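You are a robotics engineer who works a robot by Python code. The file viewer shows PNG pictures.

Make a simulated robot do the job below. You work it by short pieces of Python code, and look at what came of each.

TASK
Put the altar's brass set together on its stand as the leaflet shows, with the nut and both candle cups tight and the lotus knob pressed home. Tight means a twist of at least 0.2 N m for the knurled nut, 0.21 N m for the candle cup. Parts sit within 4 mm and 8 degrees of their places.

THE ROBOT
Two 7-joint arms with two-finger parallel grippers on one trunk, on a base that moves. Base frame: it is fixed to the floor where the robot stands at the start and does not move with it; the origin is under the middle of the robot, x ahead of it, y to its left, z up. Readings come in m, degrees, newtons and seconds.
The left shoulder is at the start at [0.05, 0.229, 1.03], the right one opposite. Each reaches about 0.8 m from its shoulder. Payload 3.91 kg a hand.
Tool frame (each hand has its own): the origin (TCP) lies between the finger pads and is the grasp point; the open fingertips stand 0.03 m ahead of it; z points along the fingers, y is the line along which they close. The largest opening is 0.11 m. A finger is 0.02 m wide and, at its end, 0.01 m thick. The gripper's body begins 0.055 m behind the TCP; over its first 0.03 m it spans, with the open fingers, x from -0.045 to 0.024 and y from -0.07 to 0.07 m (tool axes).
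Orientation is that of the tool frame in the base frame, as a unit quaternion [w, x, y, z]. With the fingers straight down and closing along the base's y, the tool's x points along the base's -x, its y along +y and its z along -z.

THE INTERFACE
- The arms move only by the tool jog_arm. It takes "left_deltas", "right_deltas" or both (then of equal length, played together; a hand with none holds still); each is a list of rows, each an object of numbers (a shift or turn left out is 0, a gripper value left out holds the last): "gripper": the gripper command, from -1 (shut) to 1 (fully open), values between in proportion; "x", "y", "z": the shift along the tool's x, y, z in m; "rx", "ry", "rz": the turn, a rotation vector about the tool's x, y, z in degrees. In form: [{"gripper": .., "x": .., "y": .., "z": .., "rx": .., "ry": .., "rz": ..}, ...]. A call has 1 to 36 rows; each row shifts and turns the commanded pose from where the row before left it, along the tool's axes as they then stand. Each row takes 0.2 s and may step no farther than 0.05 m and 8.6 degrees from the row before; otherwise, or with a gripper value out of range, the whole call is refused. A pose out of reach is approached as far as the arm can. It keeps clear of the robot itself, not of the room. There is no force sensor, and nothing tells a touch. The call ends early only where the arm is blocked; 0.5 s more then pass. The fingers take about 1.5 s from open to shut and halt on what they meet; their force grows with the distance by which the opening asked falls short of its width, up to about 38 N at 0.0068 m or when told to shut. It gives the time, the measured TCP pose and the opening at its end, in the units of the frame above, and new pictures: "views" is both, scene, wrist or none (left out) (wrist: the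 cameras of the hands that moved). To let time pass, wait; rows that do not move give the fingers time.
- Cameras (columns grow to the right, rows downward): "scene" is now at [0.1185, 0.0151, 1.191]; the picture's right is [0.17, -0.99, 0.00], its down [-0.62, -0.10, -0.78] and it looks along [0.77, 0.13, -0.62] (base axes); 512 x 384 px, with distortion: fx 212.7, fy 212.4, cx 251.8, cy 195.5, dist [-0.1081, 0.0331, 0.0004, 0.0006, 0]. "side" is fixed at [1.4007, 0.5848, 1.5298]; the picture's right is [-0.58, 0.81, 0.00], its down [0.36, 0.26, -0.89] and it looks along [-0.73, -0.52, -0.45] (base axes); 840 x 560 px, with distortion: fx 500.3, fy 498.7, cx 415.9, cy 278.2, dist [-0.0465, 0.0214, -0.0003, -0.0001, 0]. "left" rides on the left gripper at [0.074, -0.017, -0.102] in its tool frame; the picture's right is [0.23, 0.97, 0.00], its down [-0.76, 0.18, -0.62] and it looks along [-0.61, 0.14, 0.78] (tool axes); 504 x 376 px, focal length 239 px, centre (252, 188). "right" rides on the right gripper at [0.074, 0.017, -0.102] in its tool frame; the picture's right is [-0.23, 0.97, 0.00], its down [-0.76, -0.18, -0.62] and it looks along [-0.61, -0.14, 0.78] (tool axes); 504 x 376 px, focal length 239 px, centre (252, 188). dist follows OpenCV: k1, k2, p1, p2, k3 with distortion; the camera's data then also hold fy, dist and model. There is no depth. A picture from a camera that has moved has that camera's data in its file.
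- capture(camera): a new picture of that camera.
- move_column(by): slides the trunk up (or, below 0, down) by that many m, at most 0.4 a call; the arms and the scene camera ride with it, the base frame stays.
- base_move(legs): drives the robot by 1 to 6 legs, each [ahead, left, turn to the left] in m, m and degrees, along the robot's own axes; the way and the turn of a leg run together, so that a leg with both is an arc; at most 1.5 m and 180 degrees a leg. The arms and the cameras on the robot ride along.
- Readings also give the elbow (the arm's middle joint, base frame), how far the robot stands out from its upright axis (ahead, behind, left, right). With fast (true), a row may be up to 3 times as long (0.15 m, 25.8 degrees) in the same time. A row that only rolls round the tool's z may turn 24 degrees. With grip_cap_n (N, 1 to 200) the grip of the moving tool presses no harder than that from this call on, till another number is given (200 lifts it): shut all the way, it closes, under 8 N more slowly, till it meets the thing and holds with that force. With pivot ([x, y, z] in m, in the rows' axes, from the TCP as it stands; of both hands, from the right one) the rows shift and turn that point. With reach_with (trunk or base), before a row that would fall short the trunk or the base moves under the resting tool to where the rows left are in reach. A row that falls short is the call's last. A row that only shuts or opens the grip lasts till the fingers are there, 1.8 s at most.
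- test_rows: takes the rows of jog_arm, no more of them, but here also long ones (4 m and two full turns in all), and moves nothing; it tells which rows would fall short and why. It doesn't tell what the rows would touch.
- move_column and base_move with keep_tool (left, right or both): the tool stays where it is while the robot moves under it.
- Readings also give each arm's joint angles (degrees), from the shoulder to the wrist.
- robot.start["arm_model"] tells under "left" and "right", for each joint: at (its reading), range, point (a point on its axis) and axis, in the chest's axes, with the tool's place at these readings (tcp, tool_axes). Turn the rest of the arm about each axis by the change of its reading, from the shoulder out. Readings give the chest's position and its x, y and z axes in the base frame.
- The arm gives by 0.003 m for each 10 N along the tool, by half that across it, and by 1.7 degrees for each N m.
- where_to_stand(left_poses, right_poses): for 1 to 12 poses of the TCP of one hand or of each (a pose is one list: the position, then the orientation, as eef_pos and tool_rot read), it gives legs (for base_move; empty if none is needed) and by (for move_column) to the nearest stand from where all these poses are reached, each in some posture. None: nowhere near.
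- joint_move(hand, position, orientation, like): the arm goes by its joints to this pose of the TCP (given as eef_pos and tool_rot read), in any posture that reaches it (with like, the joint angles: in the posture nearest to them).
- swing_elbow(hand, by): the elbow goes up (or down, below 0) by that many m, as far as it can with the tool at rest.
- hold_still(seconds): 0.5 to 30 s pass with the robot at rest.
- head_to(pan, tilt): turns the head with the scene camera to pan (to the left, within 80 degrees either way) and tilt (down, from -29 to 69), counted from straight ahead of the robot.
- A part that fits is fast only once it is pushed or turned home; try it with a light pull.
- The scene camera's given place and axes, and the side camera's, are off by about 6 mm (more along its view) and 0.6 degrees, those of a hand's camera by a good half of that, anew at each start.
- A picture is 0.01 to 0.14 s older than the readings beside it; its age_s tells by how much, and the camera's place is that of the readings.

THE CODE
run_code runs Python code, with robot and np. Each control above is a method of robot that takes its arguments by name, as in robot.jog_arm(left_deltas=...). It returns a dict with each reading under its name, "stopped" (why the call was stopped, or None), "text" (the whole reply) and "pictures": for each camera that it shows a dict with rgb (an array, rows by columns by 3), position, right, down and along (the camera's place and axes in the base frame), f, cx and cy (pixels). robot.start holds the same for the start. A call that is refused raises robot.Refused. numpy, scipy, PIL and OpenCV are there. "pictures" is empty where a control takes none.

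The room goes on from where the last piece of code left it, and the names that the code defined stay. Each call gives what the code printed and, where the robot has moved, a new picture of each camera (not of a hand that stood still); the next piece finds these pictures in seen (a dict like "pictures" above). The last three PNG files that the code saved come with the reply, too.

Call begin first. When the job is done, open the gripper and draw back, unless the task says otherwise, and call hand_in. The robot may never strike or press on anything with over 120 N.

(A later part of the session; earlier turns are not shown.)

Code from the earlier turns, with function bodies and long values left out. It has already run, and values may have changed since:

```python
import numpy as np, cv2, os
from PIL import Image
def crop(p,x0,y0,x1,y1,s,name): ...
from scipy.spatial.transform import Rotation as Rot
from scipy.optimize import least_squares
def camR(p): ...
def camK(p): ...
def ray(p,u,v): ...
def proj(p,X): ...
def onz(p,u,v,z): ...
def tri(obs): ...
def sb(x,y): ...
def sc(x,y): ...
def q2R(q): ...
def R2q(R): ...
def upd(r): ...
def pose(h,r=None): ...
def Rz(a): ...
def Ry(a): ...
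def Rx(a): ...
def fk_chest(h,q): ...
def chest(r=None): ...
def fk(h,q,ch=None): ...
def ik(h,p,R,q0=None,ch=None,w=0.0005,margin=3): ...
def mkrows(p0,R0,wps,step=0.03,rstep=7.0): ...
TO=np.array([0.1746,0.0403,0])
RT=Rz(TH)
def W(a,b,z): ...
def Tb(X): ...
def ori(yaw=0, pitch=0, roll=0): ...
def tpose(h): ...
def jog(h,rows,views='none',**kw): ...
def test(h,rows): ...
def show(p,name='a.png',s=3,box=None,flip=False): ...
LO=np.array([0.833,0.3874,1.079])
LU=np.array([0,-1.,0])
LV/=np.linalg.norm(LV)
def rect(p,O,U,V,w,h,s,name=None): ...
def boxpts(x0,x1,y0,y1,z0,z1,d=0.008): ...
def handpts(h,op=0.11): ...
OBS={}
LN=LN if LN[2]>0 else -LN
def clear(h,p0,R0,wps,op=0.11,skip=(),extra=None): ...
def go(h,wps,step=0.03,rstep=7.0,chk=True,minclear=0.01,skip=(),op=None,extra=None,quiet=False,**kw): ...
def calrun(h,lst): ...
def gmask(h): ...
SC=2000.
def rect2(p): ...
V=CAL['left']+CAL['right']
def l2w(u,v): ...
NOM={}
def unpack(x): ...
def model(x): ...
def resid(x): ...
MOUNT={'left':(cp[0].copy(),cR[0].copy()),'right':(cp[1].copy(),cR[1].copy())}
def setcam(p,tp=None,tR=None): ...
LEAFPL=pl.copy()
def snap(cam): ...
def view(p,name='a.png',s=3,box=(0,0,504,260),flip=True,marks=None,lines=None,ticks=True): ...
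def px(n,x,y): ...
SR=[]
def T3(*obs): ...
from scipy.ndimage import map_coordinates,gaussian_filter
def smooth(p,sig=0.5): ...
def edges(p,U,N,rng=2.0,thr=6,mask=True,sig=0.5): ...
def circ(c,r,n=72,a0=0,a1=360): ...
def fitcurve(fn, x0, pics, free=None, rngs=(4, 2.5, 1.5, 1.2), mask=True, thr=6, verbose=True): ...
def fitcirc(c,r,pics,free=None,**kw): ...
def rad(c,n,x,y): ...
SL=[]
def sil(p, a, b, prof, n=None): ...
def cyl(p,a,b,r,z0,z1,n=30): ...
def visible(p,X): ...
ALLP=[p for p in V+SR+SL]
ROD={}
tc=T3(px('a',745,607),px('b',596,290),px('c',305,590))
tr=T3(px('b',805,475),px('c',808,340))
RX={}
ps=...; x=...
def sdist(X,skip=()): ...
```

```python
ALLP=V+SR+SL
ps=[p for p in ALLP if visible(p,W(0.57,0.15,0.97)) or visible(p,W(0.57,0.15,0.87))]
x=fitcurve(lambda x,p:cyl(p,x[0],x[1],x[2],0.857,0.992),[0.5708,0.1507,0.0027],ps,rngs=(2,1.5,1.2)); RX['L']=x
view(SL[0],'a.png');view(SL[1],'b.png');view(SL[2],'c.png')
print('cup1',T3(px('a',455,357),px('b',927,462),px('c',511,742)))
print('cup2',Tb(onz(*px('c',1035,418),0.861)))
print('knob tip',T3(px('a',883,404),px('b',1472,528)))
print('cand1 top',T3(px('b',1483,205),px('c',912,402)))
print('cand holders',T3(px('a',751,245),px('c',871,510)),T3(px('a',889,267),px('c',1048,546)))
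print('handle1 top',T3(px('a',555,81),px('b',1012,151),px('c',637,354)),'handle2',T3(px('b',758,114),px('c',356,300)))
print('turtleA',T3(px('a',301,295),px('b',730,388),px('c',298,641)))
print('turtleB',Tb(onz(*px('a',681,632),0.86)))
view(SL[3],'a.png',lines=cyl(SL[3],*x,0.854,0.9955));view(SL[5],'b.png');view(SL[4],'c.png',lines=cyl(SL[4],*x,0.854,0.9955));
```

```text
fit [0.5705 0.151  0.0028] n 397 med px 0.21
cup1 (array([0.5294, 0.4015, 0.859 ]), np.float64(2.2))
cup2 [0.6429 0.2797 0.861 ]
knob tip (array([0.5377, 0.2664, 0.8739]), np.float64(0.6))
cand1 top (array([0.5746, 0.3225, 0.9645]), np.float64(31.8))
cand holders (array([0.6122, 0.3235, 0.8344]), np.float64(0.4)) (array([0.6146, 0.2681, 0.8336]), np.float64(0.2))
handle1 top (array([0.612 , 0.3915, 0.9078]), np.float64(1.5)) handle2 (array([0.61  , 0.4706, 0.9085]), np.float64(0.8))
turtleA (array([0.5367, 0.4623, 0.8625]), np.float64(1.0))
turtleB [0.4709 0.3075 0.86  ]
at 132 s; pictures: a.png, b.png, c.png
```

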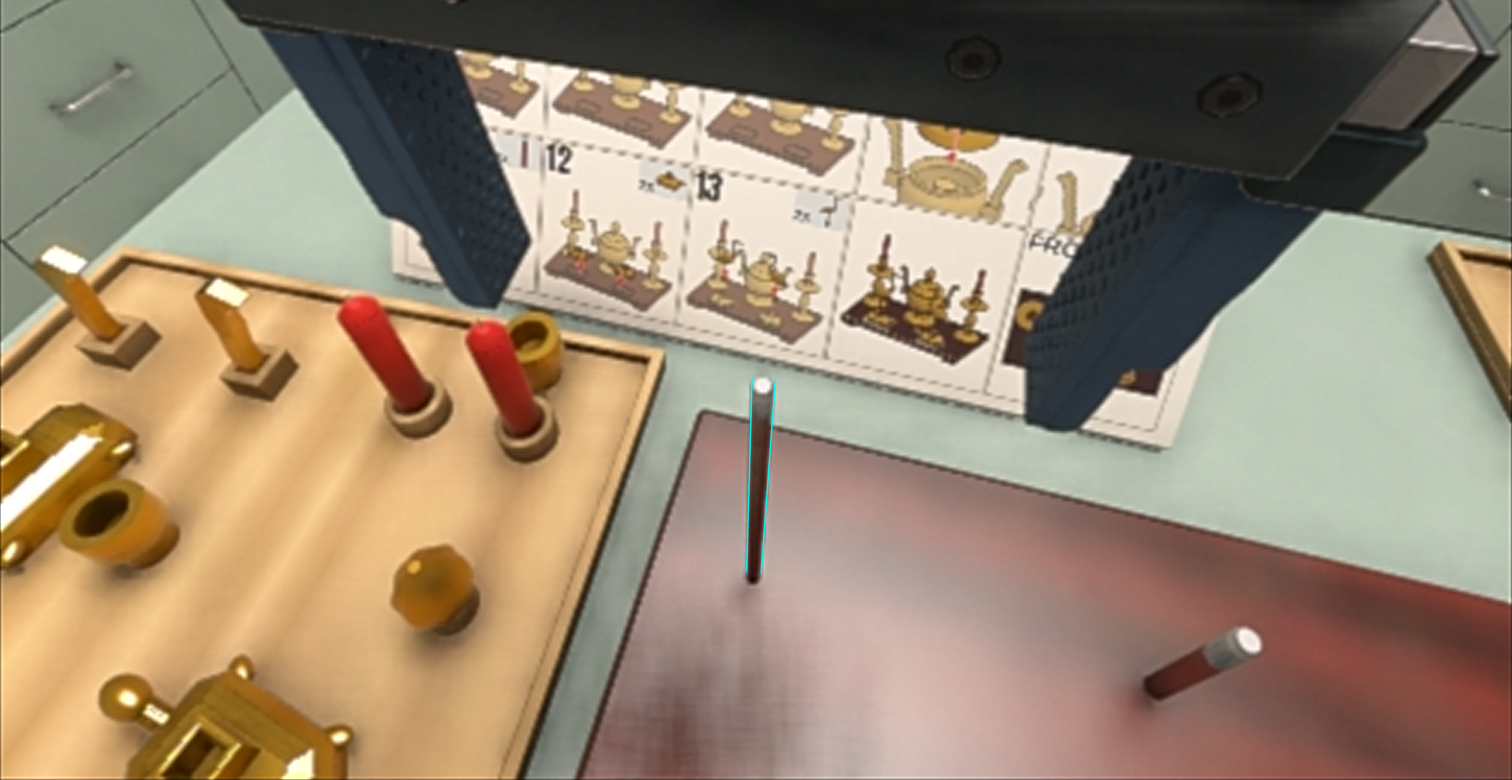

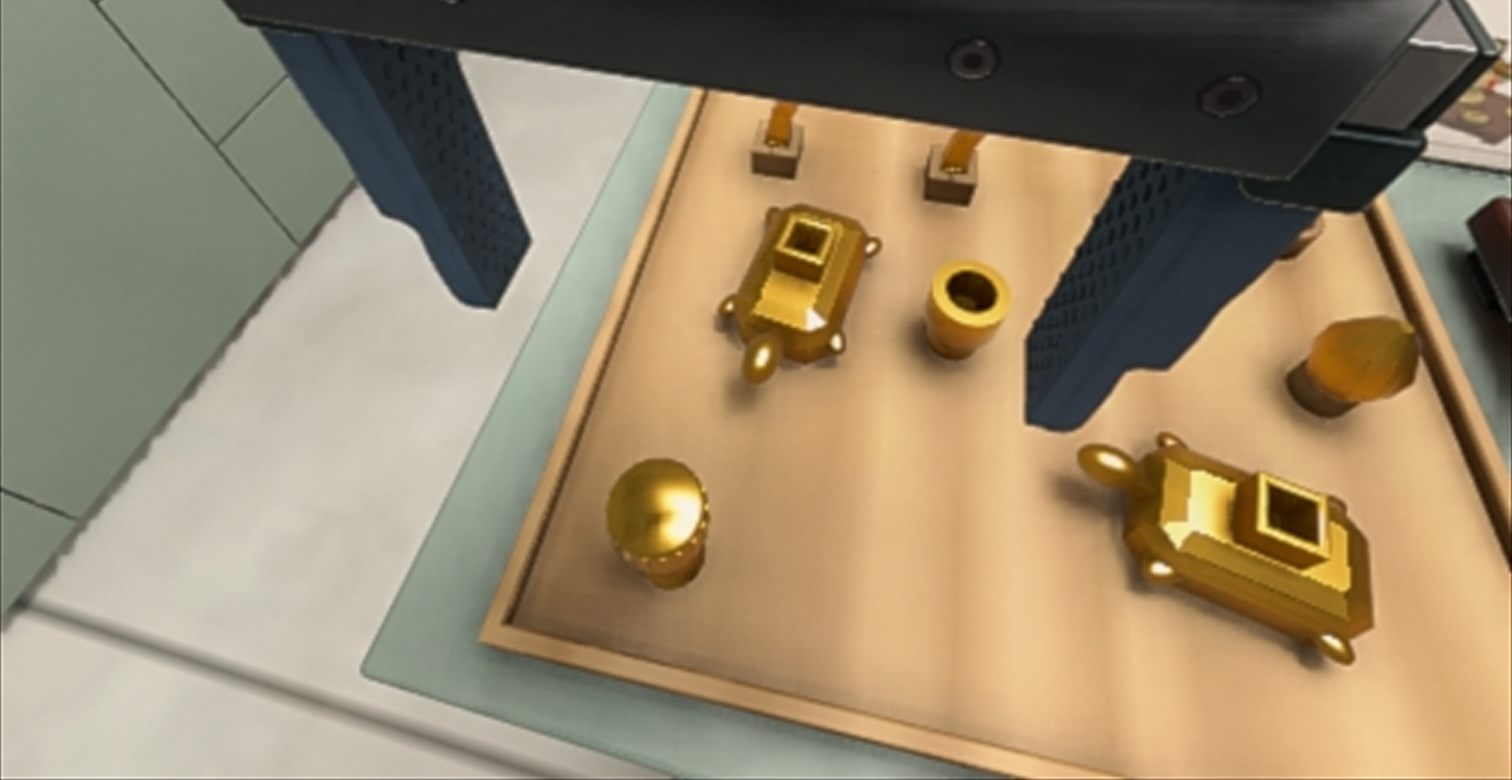

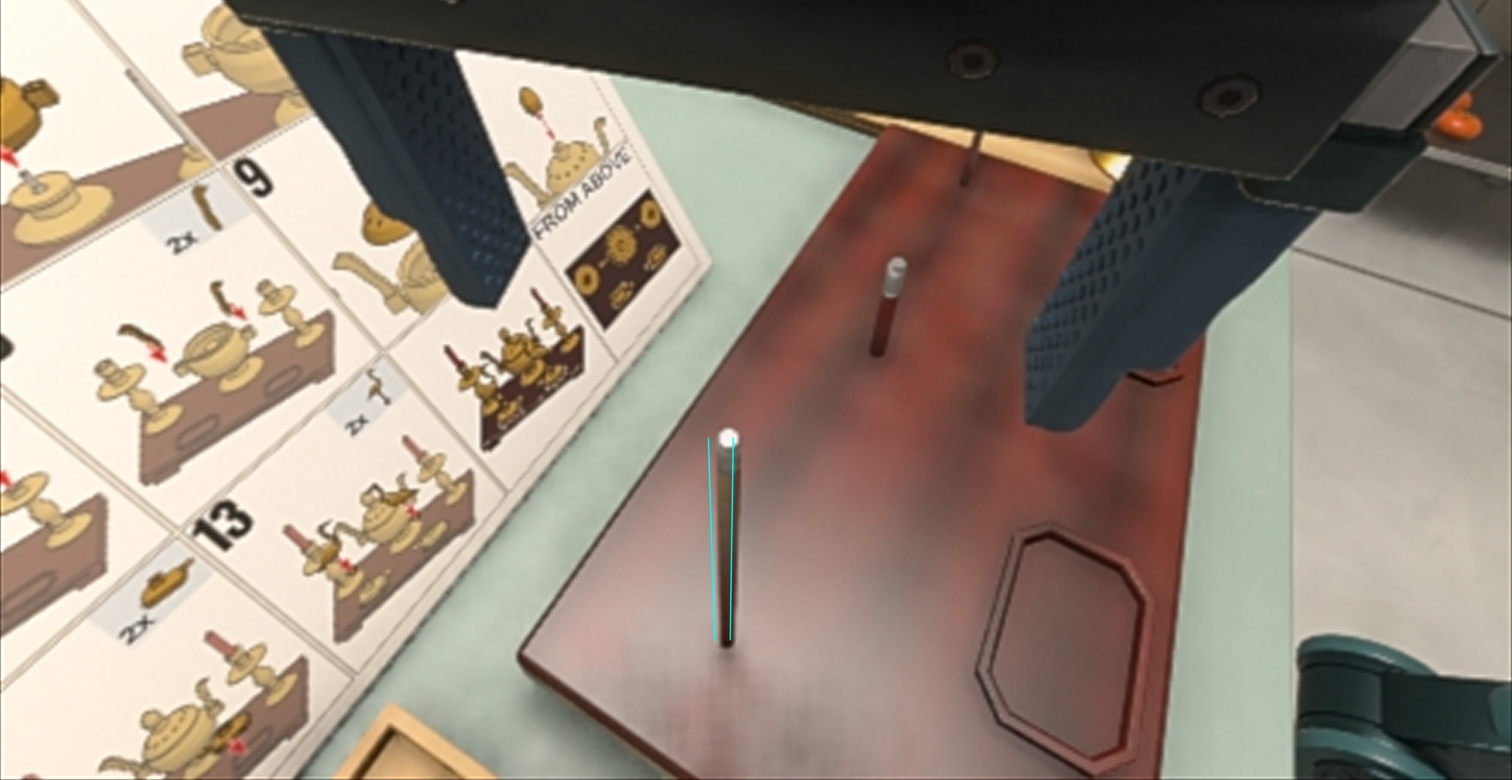

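```python
LO2=LO+LEAFPL[0]*LN; LU2=LU+LEAFPL[1]*LN; LV2=LV+LEAFPL[2]*LN
_uu,_vv=np.meshgrid(np.arange(int(0.42*SC))/SC,np.arange(int(0.305*SC))/SC)
LGRID=(LO2+_uu[...,None]*LU2+_vv[...,None]*LV2).reshape(-1,3)@RT.T+TO
def l2w(u,v): return (LO2+u/SC*LU2+v/SC*LV2)@RT.T+TO
def rect3(p,m=None):
    front=((LGRID-p['position'])@p['along']>0.02).reshape(_uu.shape)
    px_=proj(p,LGRID).reshape(_uu.shape+(2,)).astype(np.float32)
    g=cv2.cvtColor(np.asarray(p['rgb']).astype(np.uint8),cv2.COLOR_RGB2GRAY)
    if m is None: m=gmask(p['cam']) if p['cam'] in('left','right') else np.full(g.shape,255,np.uint8)
    return cv2.remap(g,px_[...,0],px_[...,1],cv2.INTER_CUBIC).astype(np.float32),cv2.remap(m,px_[...,0],px_[...,1],cv2.INTER_NEAREST)*front
stack=[]
for p in V:
    im,m=rect3(p); m=cv2.erode(m.astype(np.uint8),np.ones((9,9),np.uint8))>0
    bg=cv2.GaussianBlur(cv2.dilate(im*m,np.ones((61,61),np.uint8)),(0,0),10)
    stack.append(np.where(m,im/np.maximum(bg,1),np.nan))
import warnings; warnings.filterwarnings('ignore')
MOS=np.nan_to_num(np.nanmedian(stack,0),nan=1.0).astype(np.float32); MOSb=cv2.GaussianBlur(MOS,(0,0),1.5)
me=np.zeros(MOS.shape,np.uint8); HW=18; me[HW+14:-HW-14,HW+14:-HW-14]=255
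FEAT=cv2.goodFeaturesToTrack(MOSb,400,0.03,16,mask=me,blockSize=13)[:,0].astype(int); print(len(FEAT))
def leafobs(p,S=12,mn=0.9):
    im,m=rect3(p); im=cv2.GaussianBlur(im,(0,0),1.5); X=[];U=[]
    for u,v in FEAT:
        if m[v-HW:v+HW+1,u-HW:u+HW+1].min()==0: continue
        R_=cv2.matchTemplate(im[v-HW-S:v+HW+S+1,u-HW-S:u+HW+S+1],MOSb[v-HW:v+HW+1,u-HW:u+HW+1],cv2.TM_CCOEFF_NORMED); _,mx,_,(x,y)=cv2.minMaxLoc(R_)
        if mx<mn or x in(0,2*S) or y in(0,2*S): continue
        N=R_[y-1:y+2,x-1:x+2].astype(float)
        g=np.array([N[1,2]-N[1,0],N[2,1]-N[0,1]])/2; xy=(N[2,2]-N[2,0]-N[0,2]+N[0,0])/4
        d=-np.linalg.solve(np.array([[N[1,2]-2*N[1,1]+N[1,0],xy],[xy,N[2,1]-2*N[1,1]+N[0,1]]]),g)
        if np.abs(d).max()>1: continue
        X.append(l2w(u,v)); U.append(proj(p,l2w(u+x-S+d[0],v+y-S+d[1]))[0])
    return np.array(X),np.array(U)
def localize(p,verbose=True):
    setcam(p); X,U=leafobs(p)
    if len(X)<8:
        if verbose: print('  loc',p['id'],'no leaflet',len(X))
        return None
    def f(d):
        setcam(p,p['tcp'][0]+d[:3],Rot.from_rotvec(d[3:]).as_matrix()@p['tcp'][1])
        return np.r_[((proj(p,X)-U)/0.12).ravel(),d[:3]/6e-4,d[3:]/1e-3]
    s=least_squares(f,np.zeros(6),x_scale=1e-3); s=least_squares(f,s.x,loss='soft_l1',f_scale=2,x_scale=1e-3); r_=f(s.x)
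    sd=np.sqrt(np.diag(np.linalg.inv(s.jac.T@s.jac))); p['loc']=len(X)
    if verbose: print('  loc',p['id'],'n',len(X),'d mm',np.round(RT.T@s.x[:3]*1000,2),'deg',np.round(np.degrees(s.x[3:]),2),'sd',np.round(sd[:3]*1000,2),'res %.2f'%(np.median(np.abs(r_[:-6]))*.12),'true-cmd',np.round(RT.T@(p['T'][0]-p['cmd'][0])*1000,2))
    return s.x
for p in SR+SL: localize(p)
GOOD=V+[p for p in SR+SL if p.get('loc')]
for n,zt in(('L',0.9955),('C',0.9155),('R',0.9955)):
    a,b,r_=RX[n]; ps=[p for p in GOOD if visible(p,W(a,b,zt-0.02)) or visible(p,W(a,b,0.87))]
    RX[n]=fitcurve(lambda x,p:cyl(p,x[0],x[1],x[2],0.857,zt-0.003),[a,b,r_],ps,rngs=(2.5,1.5,1.2))
Image.fromarray(np.hstack([view(p,None,s=4,box=(190,10,310,160),lines=cyl(p,*RX[n],0.854,0.9955)) for p,n in((SL[3],'L'),(SL[4],'L'),(SR[8],'R'),(SR[9],'R'))])).save('a.png')
```

```text
352
  loc 38 n 47 d mm [0.26 0.24 1.58] deg [ 0.09 -0.06 -0.01] sd [0.26 0.15 0.27] res 0.04 true-cmd [-0.61  1.    1.58]
  loc 39 no leaflet 0
  loc 40 no leaflet 0
  loc 41 no leaflet 0
  loc 42 no leaflet 0
  loc 43 n 39 d mm [0.59 0.37 0.27] deg [ 0.03 -0.01 -0.08] sd [0.38 0.11 0.27] res 0.06 true-cmd [-1.19 -1.18  0.57]
  loc 44 n 61 d mm [-0.3  -0.97  0.18] deg [-0.   -0.01  0.02] sd [0.19 0.19 0.23] res 0.06 true-cmd [-0.96  0.2   1.18]
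  loc 45 n 149 d mm [-0.13 -0.12  0.18] deg [ 0.   -0.01 -0.07] sd [0.15 0.07 0.14] res 0.05 true-cmd [ 0.8   0.03 -0.02]
  loc 46 n 62 d mm [ 0.02 -0.21  0.5 ] deg [ 0.04  0.01 -0.11] sd [0.29 0.19 0.27] res 0.08 true-cmd [0.18 0.5  0.3 ]
  loc 47 n 34 d mm [0.4  0.36 0.25] deg [-0.   -0.01 -0.06] sd [0.33 0.21 0.3 ] res 0.04 true-cmd [ 0.78  2.   -0.05]
  loc 48 n 46 d mm [0.67 0.55 0.96] deg [-0.04 -0.07  0.04] sd [0.26 0.17 0.26] res 0.05 true-cmd [-1.21  1.73 -0.14]
  loc 49 no leaflet 0
  loc 50 no leaflet 0
  loc 51 n 35 d mm [ 0.63 -0.95  0.26] deg [-0.06 -0.02 -0.  ] sd [0.15 0.15 0.17] res 0.03 true-cmd [ 1.44 -0.29  0.36]
  loc 52 n 86 d mm [ 0.55 -1.39  2.12] deg [ 0.   -0.06 -0.04] sd [0.2  0.19 0.16] res 0.03 true-cmd [2.16 1.81 1.62]
  loc 53 n 125 d mm [ 1.36 -0.27 -0.12] deg [-0.03 -0.01  0.09] sd [0.12 0.09 0.09] res 0.05 true-cmd [0.41 0.58 0.98]
  loc 54 no leaflet 0
  fit [0.5704 0.1497 0.0028] n 490 med px 0.11
  fit [0.5688 0.004  0.0037] n 705 med px 0.10
  fit [ 0.5671 -0.1418  0.0027] n 388 med px 0.21
at 132 s; pictures: a.png
```

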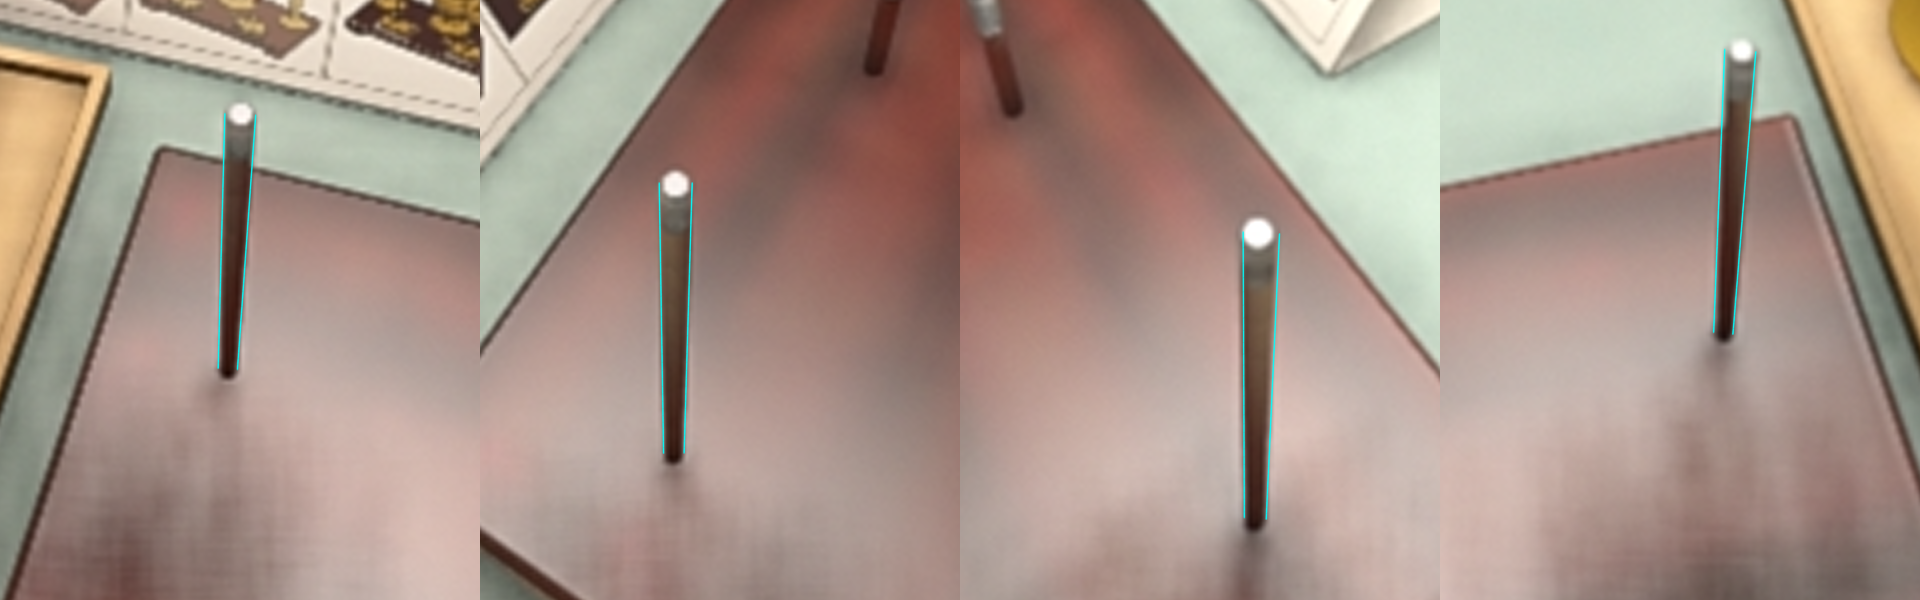

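```python
RODS={'L':np.array([0.5704,0.1497]),'C':np.array([0.5688,0.0040]),'R':np.array([0.5669,-0.1418])}
del OBS['trayLparts']
OBS.update({'cup1':(0.5294,0.4015,0.016,0.8,0.861),'cup2':(0.6429,0.2797,0.016,0.8,0.861),'knob':(0.5377,0.2664,0.015,0.8,0.876),'cand1':(0.6122,0.3235,0.009,0.8,0.925),'cand2':(0.6146,0.2681,0.009,0.8,0.925),
 'hand1':(0.612,0.395,0.018,0.8,0.91),'hand2':(0.61,0.474,0.018,0.8,0.91),'turA':(0.5367,0.4623,0.055,0.8,0.864),'turB':(0.4709,0.3075,0.055,0.8,0.864),'nut':(0.425,0.485,0.02,0.8,0.885)})
go('left',[(W(0.38,0.45,0.93),ori(0,28))]); SL.append(snap('left'))
go('left',[(W(0.42,0.35,1.05),ori(-30,30)),(W(0.40,0.08,1.16),ori(-90,60))])
go('right',[(W(0.44,-0.12,1.06),ori(0,0))])
p=snap('left')
tp,tR=pose('right')
def tl(*pts): return np.array(pts)@tR.T+tp
Ls=[tl((x,0,0.04),(x,0,-0.26)) for x in np.arange(-0.06,0.121,0.02)]+[tl((-0.06,0,z),(0.12,0,z)) for z in np.arange(0.04,-0.261,-0.02)]
view(p,'a.png',s=4,box=(130,0,380,230),lines=Ls); view(p,'b.png',s=4,box=(130,0,380,230)); view(SL[-1],'c.png');
```

```text
left at [0.3814 0.4517 0.9296] err mm [ 1.4  1.7 -0.4] deg [ 0.29 -0.31 -0.06] q [ 107  101 -122  120   67  -52   26] open 0.1101 clr (0.0247, 'nut', 1.0)
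left at [0.402  0.0802 1.1617] err mm [2.  0.2 1.7] deg [-0.14  0.01  0.25] q [107  59 -97 115 143 -46 -50] open 0.1101 clr (0.0247, 'nut', 0.0)
right at [ 0.4386 -0.1202  1.0605] err mm [-1.4 -0.2  0.5] deg [-0.11  0.12 -0.09] q [106  35 -97 103 103 -89  67] open 0.1099 clr (0.114, 'rodR', 0.52)
at 139 s; pictures: scene, right, left, side, a.png, b.png, c.png
```

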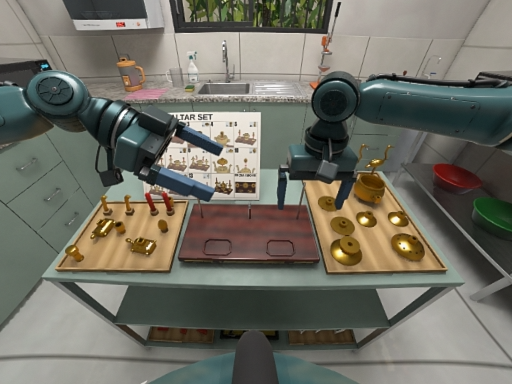

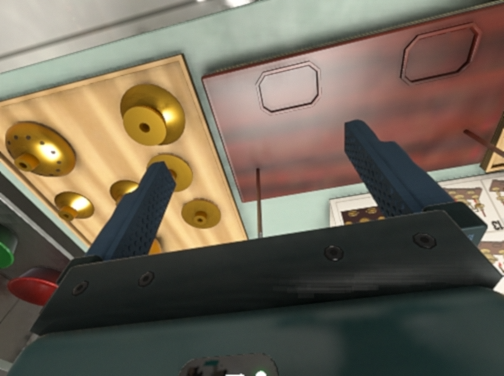

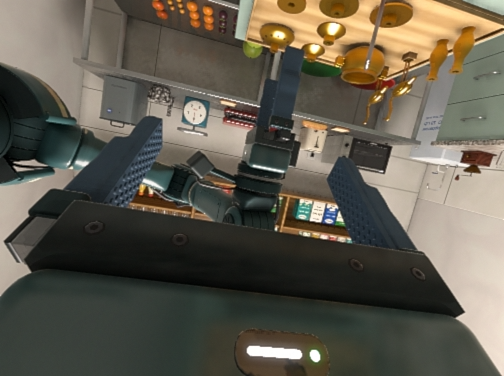

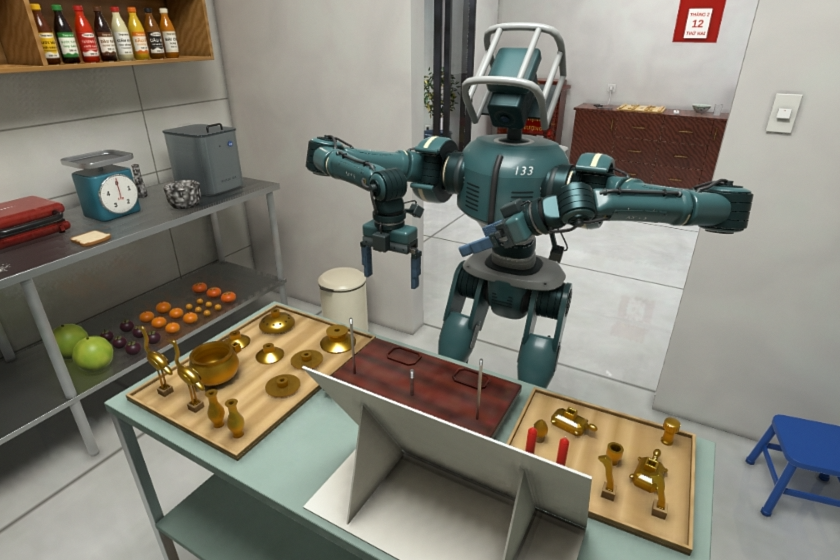

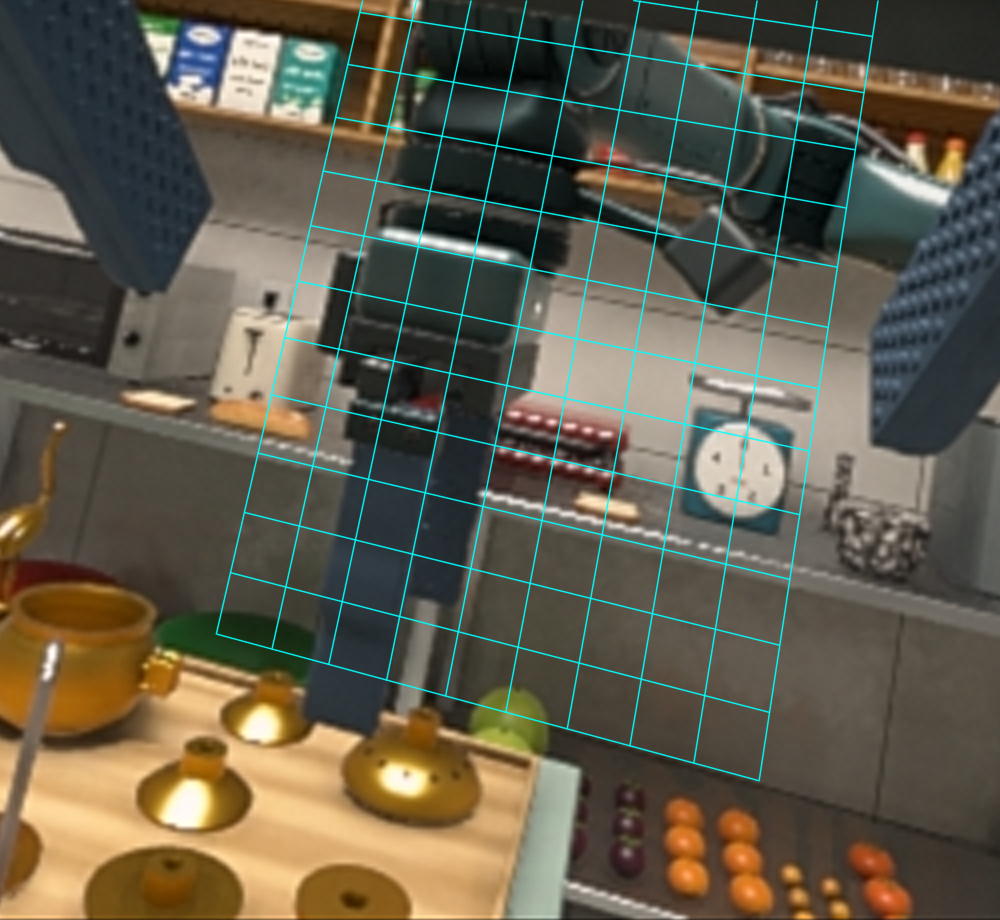

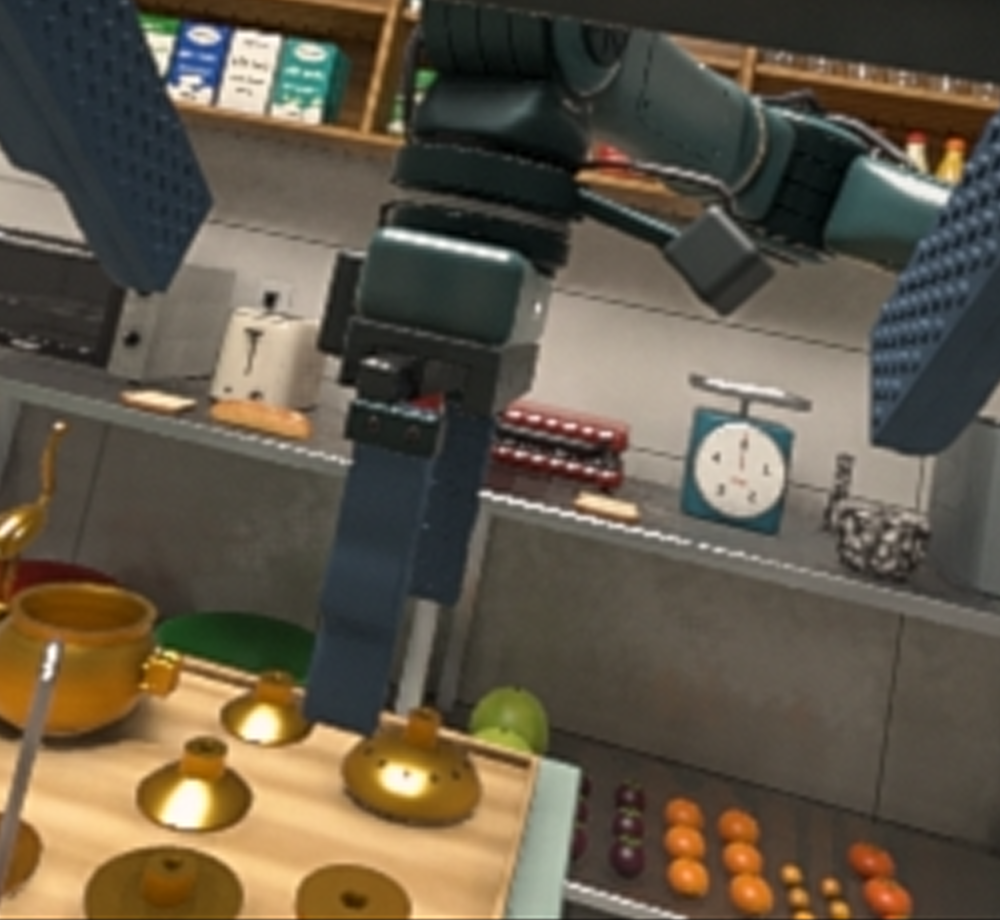

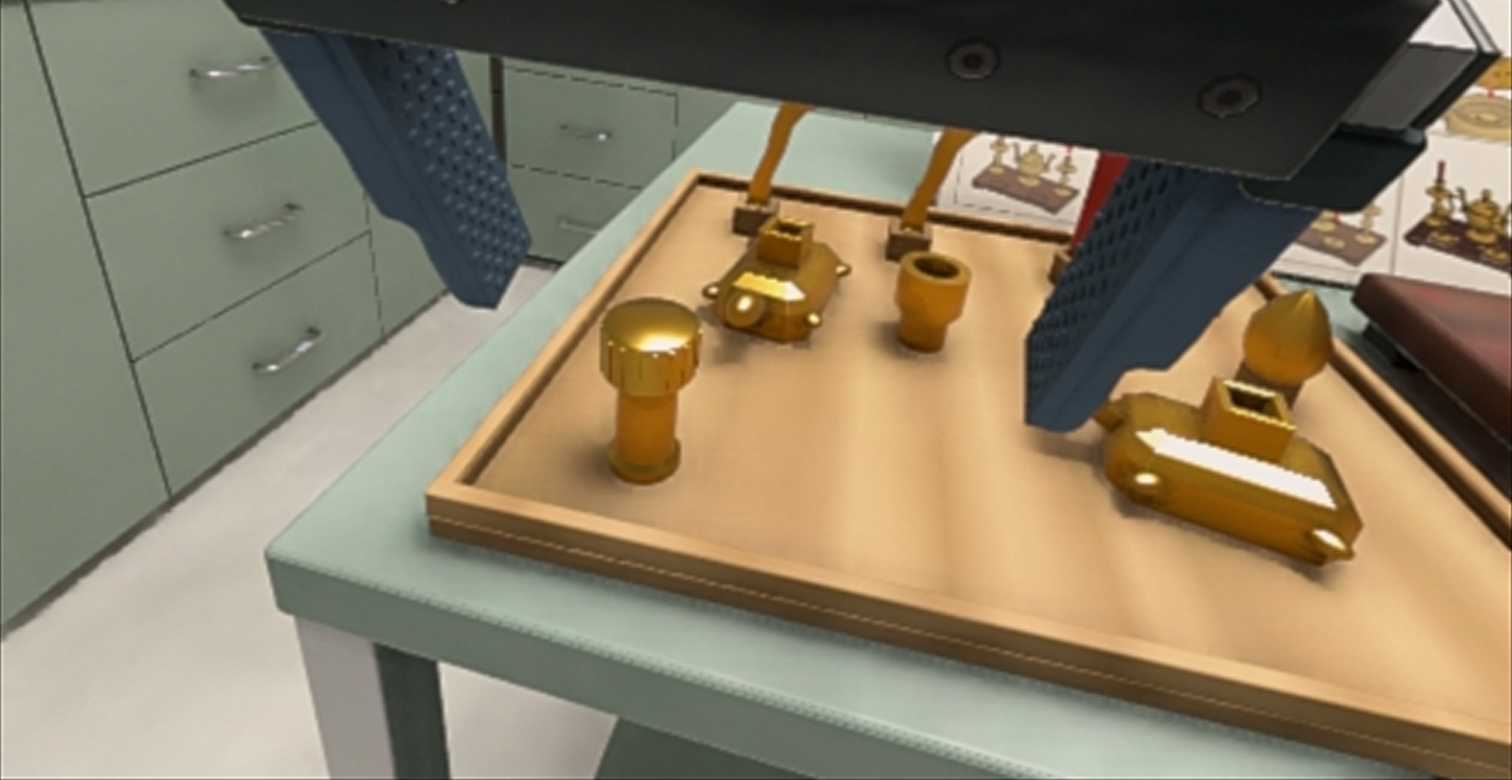

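```python
def handpts(h,op=0.11):
    f=[boxpts(-0.01,0.01,op/2,op/2+0.011,0.008,0.03,0.004),boxpts(-0.011,0.011,op/2,op/2+0.018,-0.045,0.006,0.006),boxpts(-0.014,0.014,op/2-0.005,op/2+0.025,-0.055,-0.045,0.008)]
    f+= [a*[1,-1,1] for a in f]
    cam=boxpts(-0.015,0.015,-0.015,0.015,-0.028,0.002)@NOM[h][1].T+NOM[h][0]
    return np.vstack(f+[boxpts(-0.045,0.024,-0.07,0.07,-0.085,-0.055),boxpts(-0.045,0.028,-0.072,0.072,-0.11,-0.085,0.012),boxpts(-0.042,0.042,-0.042,0.042,-0.24,-0.11,0.015),cam])
def profile(p,a,b,z0,z1,w,s=9000,name=None,U=None,grid=True):
    c=Tb(p['position']); d=np.array([a-c[0],b-c[1],0]); d/=np.linalg.norm(d); U=np.array([d[1],-d[0],0]) if U is None else np.array(U,float)
    im=rect(p,np.array([a,b,z1])-U*w,U,np.array([0,0,-1.]),2*w,z1-z0,s).copy()
    if grid:
        ov=im.copy()
        for z in np.arange(np.ceil(z0*100)/100,z1,0.01):
            y=int(round((z1-z)*s)); cv2.line(ov,(0,y),(im.shape[1],y),(0,255,255),1); cv2.putText(im,'%d'%round(z*1000),(2,y-3),0,0.5,(0,0,255),1); cv2.putText(ov,'%d'%round(z*1000),(2,y-3),0,0.5,(0,0,255),1)
        for u in np.arange(-np.floor(w*100)/100,w,0.01):
            x=int(round((u+w)*s)); cv2.line(ov,(x,0),(x,im.shape[0]),(255,0,255) if abs(u)<1e-6 else (0,255,255),1)
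        im=cv2.addWeighted(im,0.5,ov,0.5,0)
    if name: Image.fromarray(im).save(name)
    return im
def hcat(ims,name):
    H=max(i.shape[0] for i in ims); Image.fromarray(np.hstack([np.pad(i,((0,H-i.shape[0]),(0,4),(0,0))) for i in ims])).save(name)
hcat([profile(SR[4],0.5834,-0.3810,0.81,0.88,0.04),profile(SR[4],0.4594,-0.2694,0.81,0.88,0.05)],'a.png')
hcat([profile(SR[4],0.4702,-0.4625,0.81,0.88,0.055),profile(SR[4],0.5554,-0.2888,0.81,0.88,0.042)],'b.png')
```

```text
at 139 s; pictures: a.png, b.png
```

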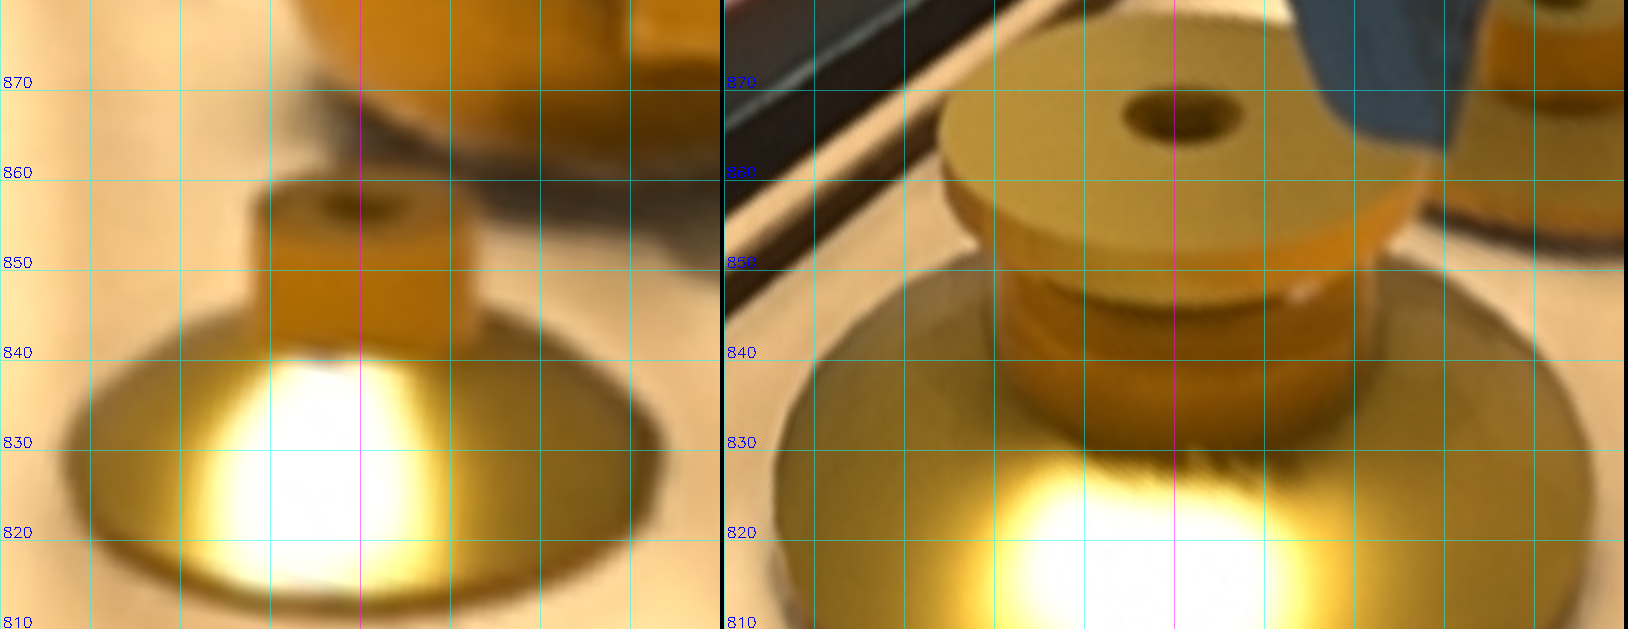

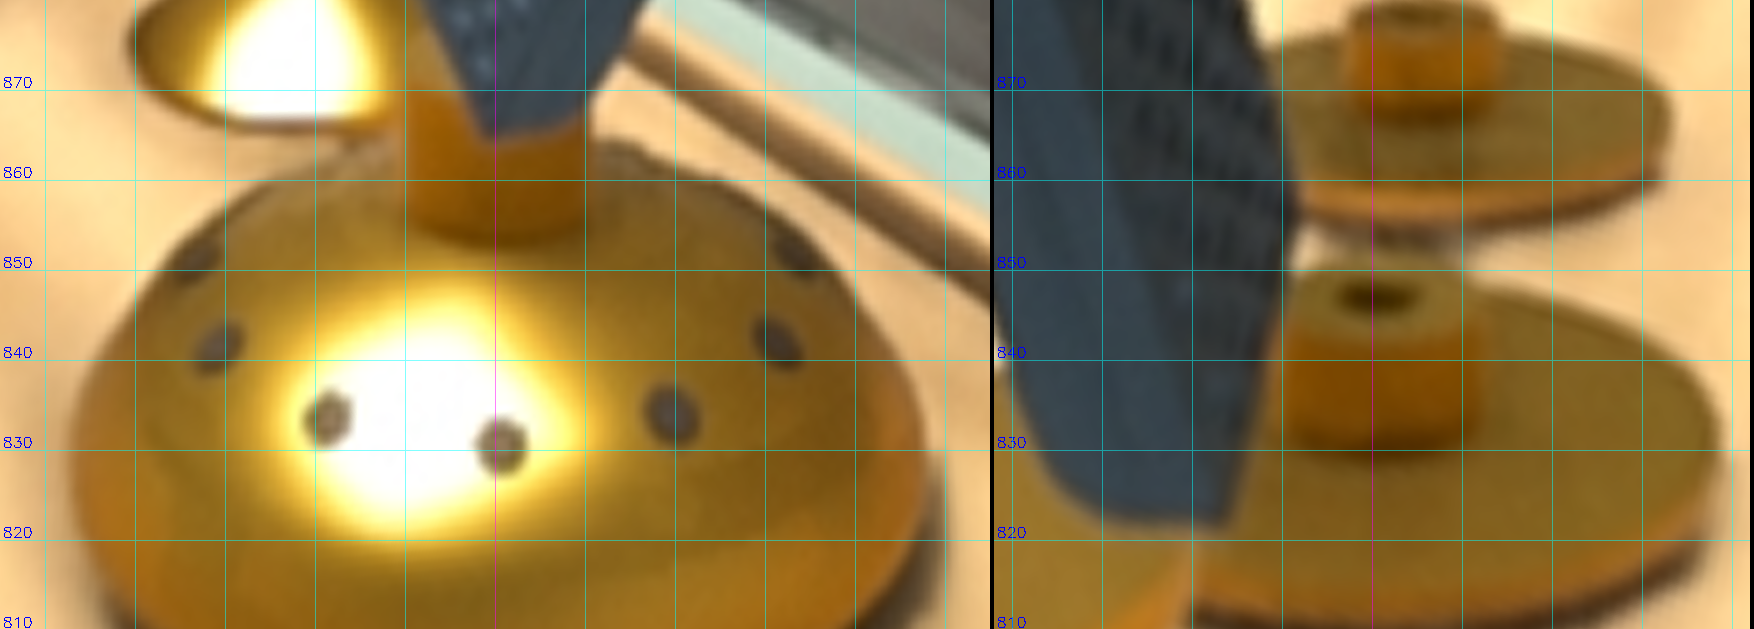

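```python
def pmask(p):
    if 'mask' in p: return p['mask']
    h=p['cam']; m=np.full(p['rgb'].shape[:2],255,np.uint8)
    if h in('left','right'):
        body=[(0,235),(25,190),(70,190),(430,232),(504,300),(504,376),(0,376)] if h=='left' else [(0,330),(60,252),(440,204),(480,200),(504,250),(504,376),(0,376)]
        cv2.fillPoly(m,[np.array(body,np.int32)],0)
        op=p['op']; c={'position':MOUNT[h][0],'right':MOUNT[h][1][:,0],'down':MOUNT[h][1][:,1],'along':MOUNT[h][1][:,2],'f':239.2,'cx':251.5,'cy':187.5}
        for s in(1,-1):
            for B in(boxpts(-0.0115,0.0115,op/2-0.001,op/2+0.012,0.0,0.0315,0.1),boxpts(-0.012,0.012,op/2-0.001,op/2+0.018,-0.05,0.012,0.1),boxpts(-0.016,0.016,op/2-0.006,op/2+0.025,-0.055,-0.043,0.1)):
                cv2.fillConvexPoly(m,cv2.convexHull(np.round(proj(c,B*[1,s,1])).astype(np.int32)),0)
    m[:3]=0;m[:,:3]=0;m[:,-3:]=0; p['mask']=m; return m
def edges(p,U,N,rng=2.0,thr=6,mask=True,sig=0.5):
    t=np.arange(-rng-.5,rng+.51,0.1); Q=U[:,None,:]+t[None,:,None]*N[:,None,:]
    I=np.stack([map_coordinates(c,[Q[...,1],Q[...,0]],order=3,mode='nearest') for c in smooth(p,sig)],-1)
    G=np.linalg.norm(I[:,10:]-I[:,:-10],axis=-1); tt=t[5:-5]; k=G.argmax(1); g=G.max(1)
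    H,Wd=p['rgb'].shape[:2]
    ok=(g>thr)&(k>0)&(k<len(tt)-1)&(U[:,0]>2)&(U[:,0]<Wd-3)&(U[:,1]>2)&(U[:,1]<H-3)
    if mask: ok&=pmask(p)[np.clip(U[:,1].astype(int),0,H-1),np.clip(U[:,0].astype(int),0,Wd-1)]>0
    return tt[k],ok
_rect3=rect3
def rect3(p,m=None): return _rect3(p,pmask(p))
def grip(h,w=None,cap=None,n=1):
    g=-1.0 if w is None else float(np.clip(2*w/0.11-1,-1,1)); kw={} if cap is None else {'grip_cap_n':cap}
    r=jog(h,[{'gripper':g}]+[{}]*n,**kw); print(h,'opening',r[h+'_opening']); return r
def gp(a,b,z,R,off): return W(a,b,z)-R@np.array(off,float)   # TCP so that tool point off lies at (a,b,z)
def up(dz): return np.array([0,0,dz])
def tv(a,b,z=0): return RT@np.array([a,b,z])
del OBS['trayRparts']
OBS.update({'footA':(0.5834,-0.3810,0.013,0.8,0.857),'footA_b':(0.5834,-0.3810,0.034,0.8,0.835),'footB':(0.5835,-0.4947,0.013,0.8,0.857),'footB_b':(0.5835,-0.4947,0.034,0.8,0.835),
 'panN':(0.5554,-0.2888,0.013,0.8,0.846),'panN_b':(0.5554,-0.2888,0.039,0.8,0.834),'panF':(0.6585,-0.2722,0.013,0.8,0.846),'panF_b':(0.6585,-0.2722,0.039,0.8,0.834),
 'lid':(0.4702,-0.4625,0.012,0.8,0.874),'lid_m':(0.4702,-0.4625,0.035,0.8,0.857),'lid_b':(0.4702,-0.4625,0.049,0.8,0.843),'cfoot':(0.4594,-0.2694,0.028,0.8,0.866),'cfoot_b':(0.4594,-0.2694,0.046,0.8,0.838)})
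go('left',[(W(0.42,0.35,1.10),ori(-30,20))])
Rg=ori(0,40); CORN=(0.01,0,0.03)
G=gp(0.5834-0.002,-0.3810,0.8458,Rg,CORN)
go('right',[(W(0.44,-0.30,1.05),ori(0,25)),(G+up(0.06),Rg)])
grip('right',0.056)
go('right',[(G+up(0.016),Rg)],step=0.015)
p=snap('right'); pA=p
def footL(p,a,b,zt): return [circ((a,b,zt),0.013),circ((a,b,zt),0.005),circ((a,b,zt-0.027),0.0338)]
view(p,'a.png',s=6,box=(150,40,360,200),lines=footL(p,0.5834,-0.381,0.8565));
```

```text
left at [0.4225 0.3511 1.0981] err mm [ 2.5  1.1 -1.9] deg [-0.24 -0.04  0.24] q [ 125   81 -110  114  100  -80    4] open 0.1101 clr (0.1483, 'rodL', 0.32)
right at [ 0.5689 -0.3804  0.9341] err mm [-0.8  0.6 -1.1] deg [0.11 0.04 0.35] q [  88   66 -107   96   58  -39   47] open 0.1099 clr (0.016, 'bowl', 2.0)
right opening 0.0557
Traceback (most recent call last):
  File "code27", line 38, in <module>
    go('right',[(G+up(0.016),Rg)],step=0.015)
    ~~^^^^^^^^^^^^^^^^^^^^^^^^^^^^^^^^^^^^^^^
  File "code9", line 48, in go
    if c[0]<minclear: raise RuntimeError('clearance %s'%(c,))
                      ^^^^^^^^^^^^^^^^^^^^^^^^^^^^^^^^^^^^^^^
RuntimeError: clearance (0.0088, 'bowl', 0.4)
at 146 s; pictures: scene, right, left, side
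```

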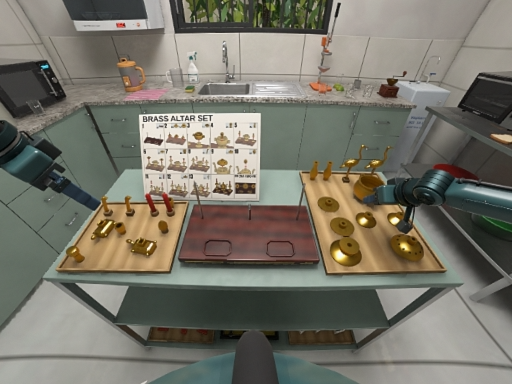

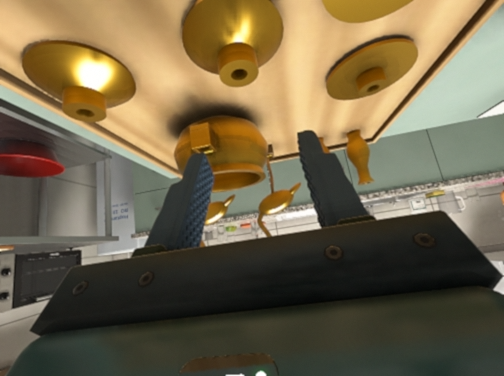

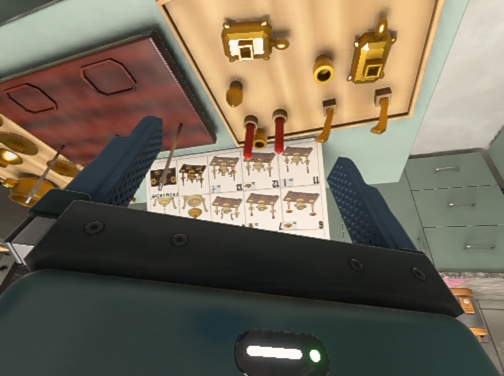

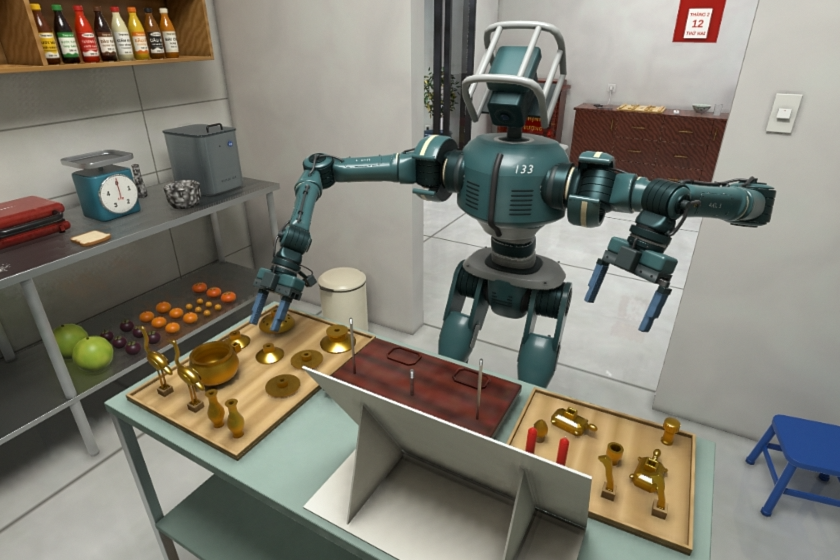

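```python
p=snap('right'); SR.append(p)
view(SR[3],'c.png'); view(SR[9],'b.png')
e1=T3(px('c',1064,405),px('b',1335,230)); print('ear near',e1)
for z in(0.89,0.895,0.90): print(z,Tb(onz(*px('c',995,240),z)),Tb(onz(*px('b',1262,127),z)))
x=fitcirc((0.70,-0.428,0.893),0.052,[SR[3],SR[4],SR[9],SR[0]],rngs=(6,4,3,2,1.2))
hcat([view(q,None,s=5,box=(*(proj(q,W(*x[:3]))[0]-[65,65]),*(proj(q,W(*x[:3]))[0]+[65,45])),lines=[circ(x[:3],x[3])]) for q in(SR[3],SR[9],p)],'a.png')
profile(p,x[0],x[1],0.81,0.92,0.08,name='b.png');
```

```text
ear near (array([ 0.6388, -0.4252,  0.8813]), np.float64(0.0))
0.89 [ 0.7015 -0.4313  0.89  ] [ 0.7043 -0.4333  0.89  ]
0.895 [ 0.6973 -0.4282  0.895 ] [ 0.6997 -0.4268  0.895 ]
0.9 [ 0.6931 -0.425   0.9   ] [ 0.6951 -0.4203  0.9   ]
  fit [ 0.7079 -0.4311  0.89    0.0532] n 166 med px 0.49
at 146 s; pictures: c.png, a.png, b.png
```

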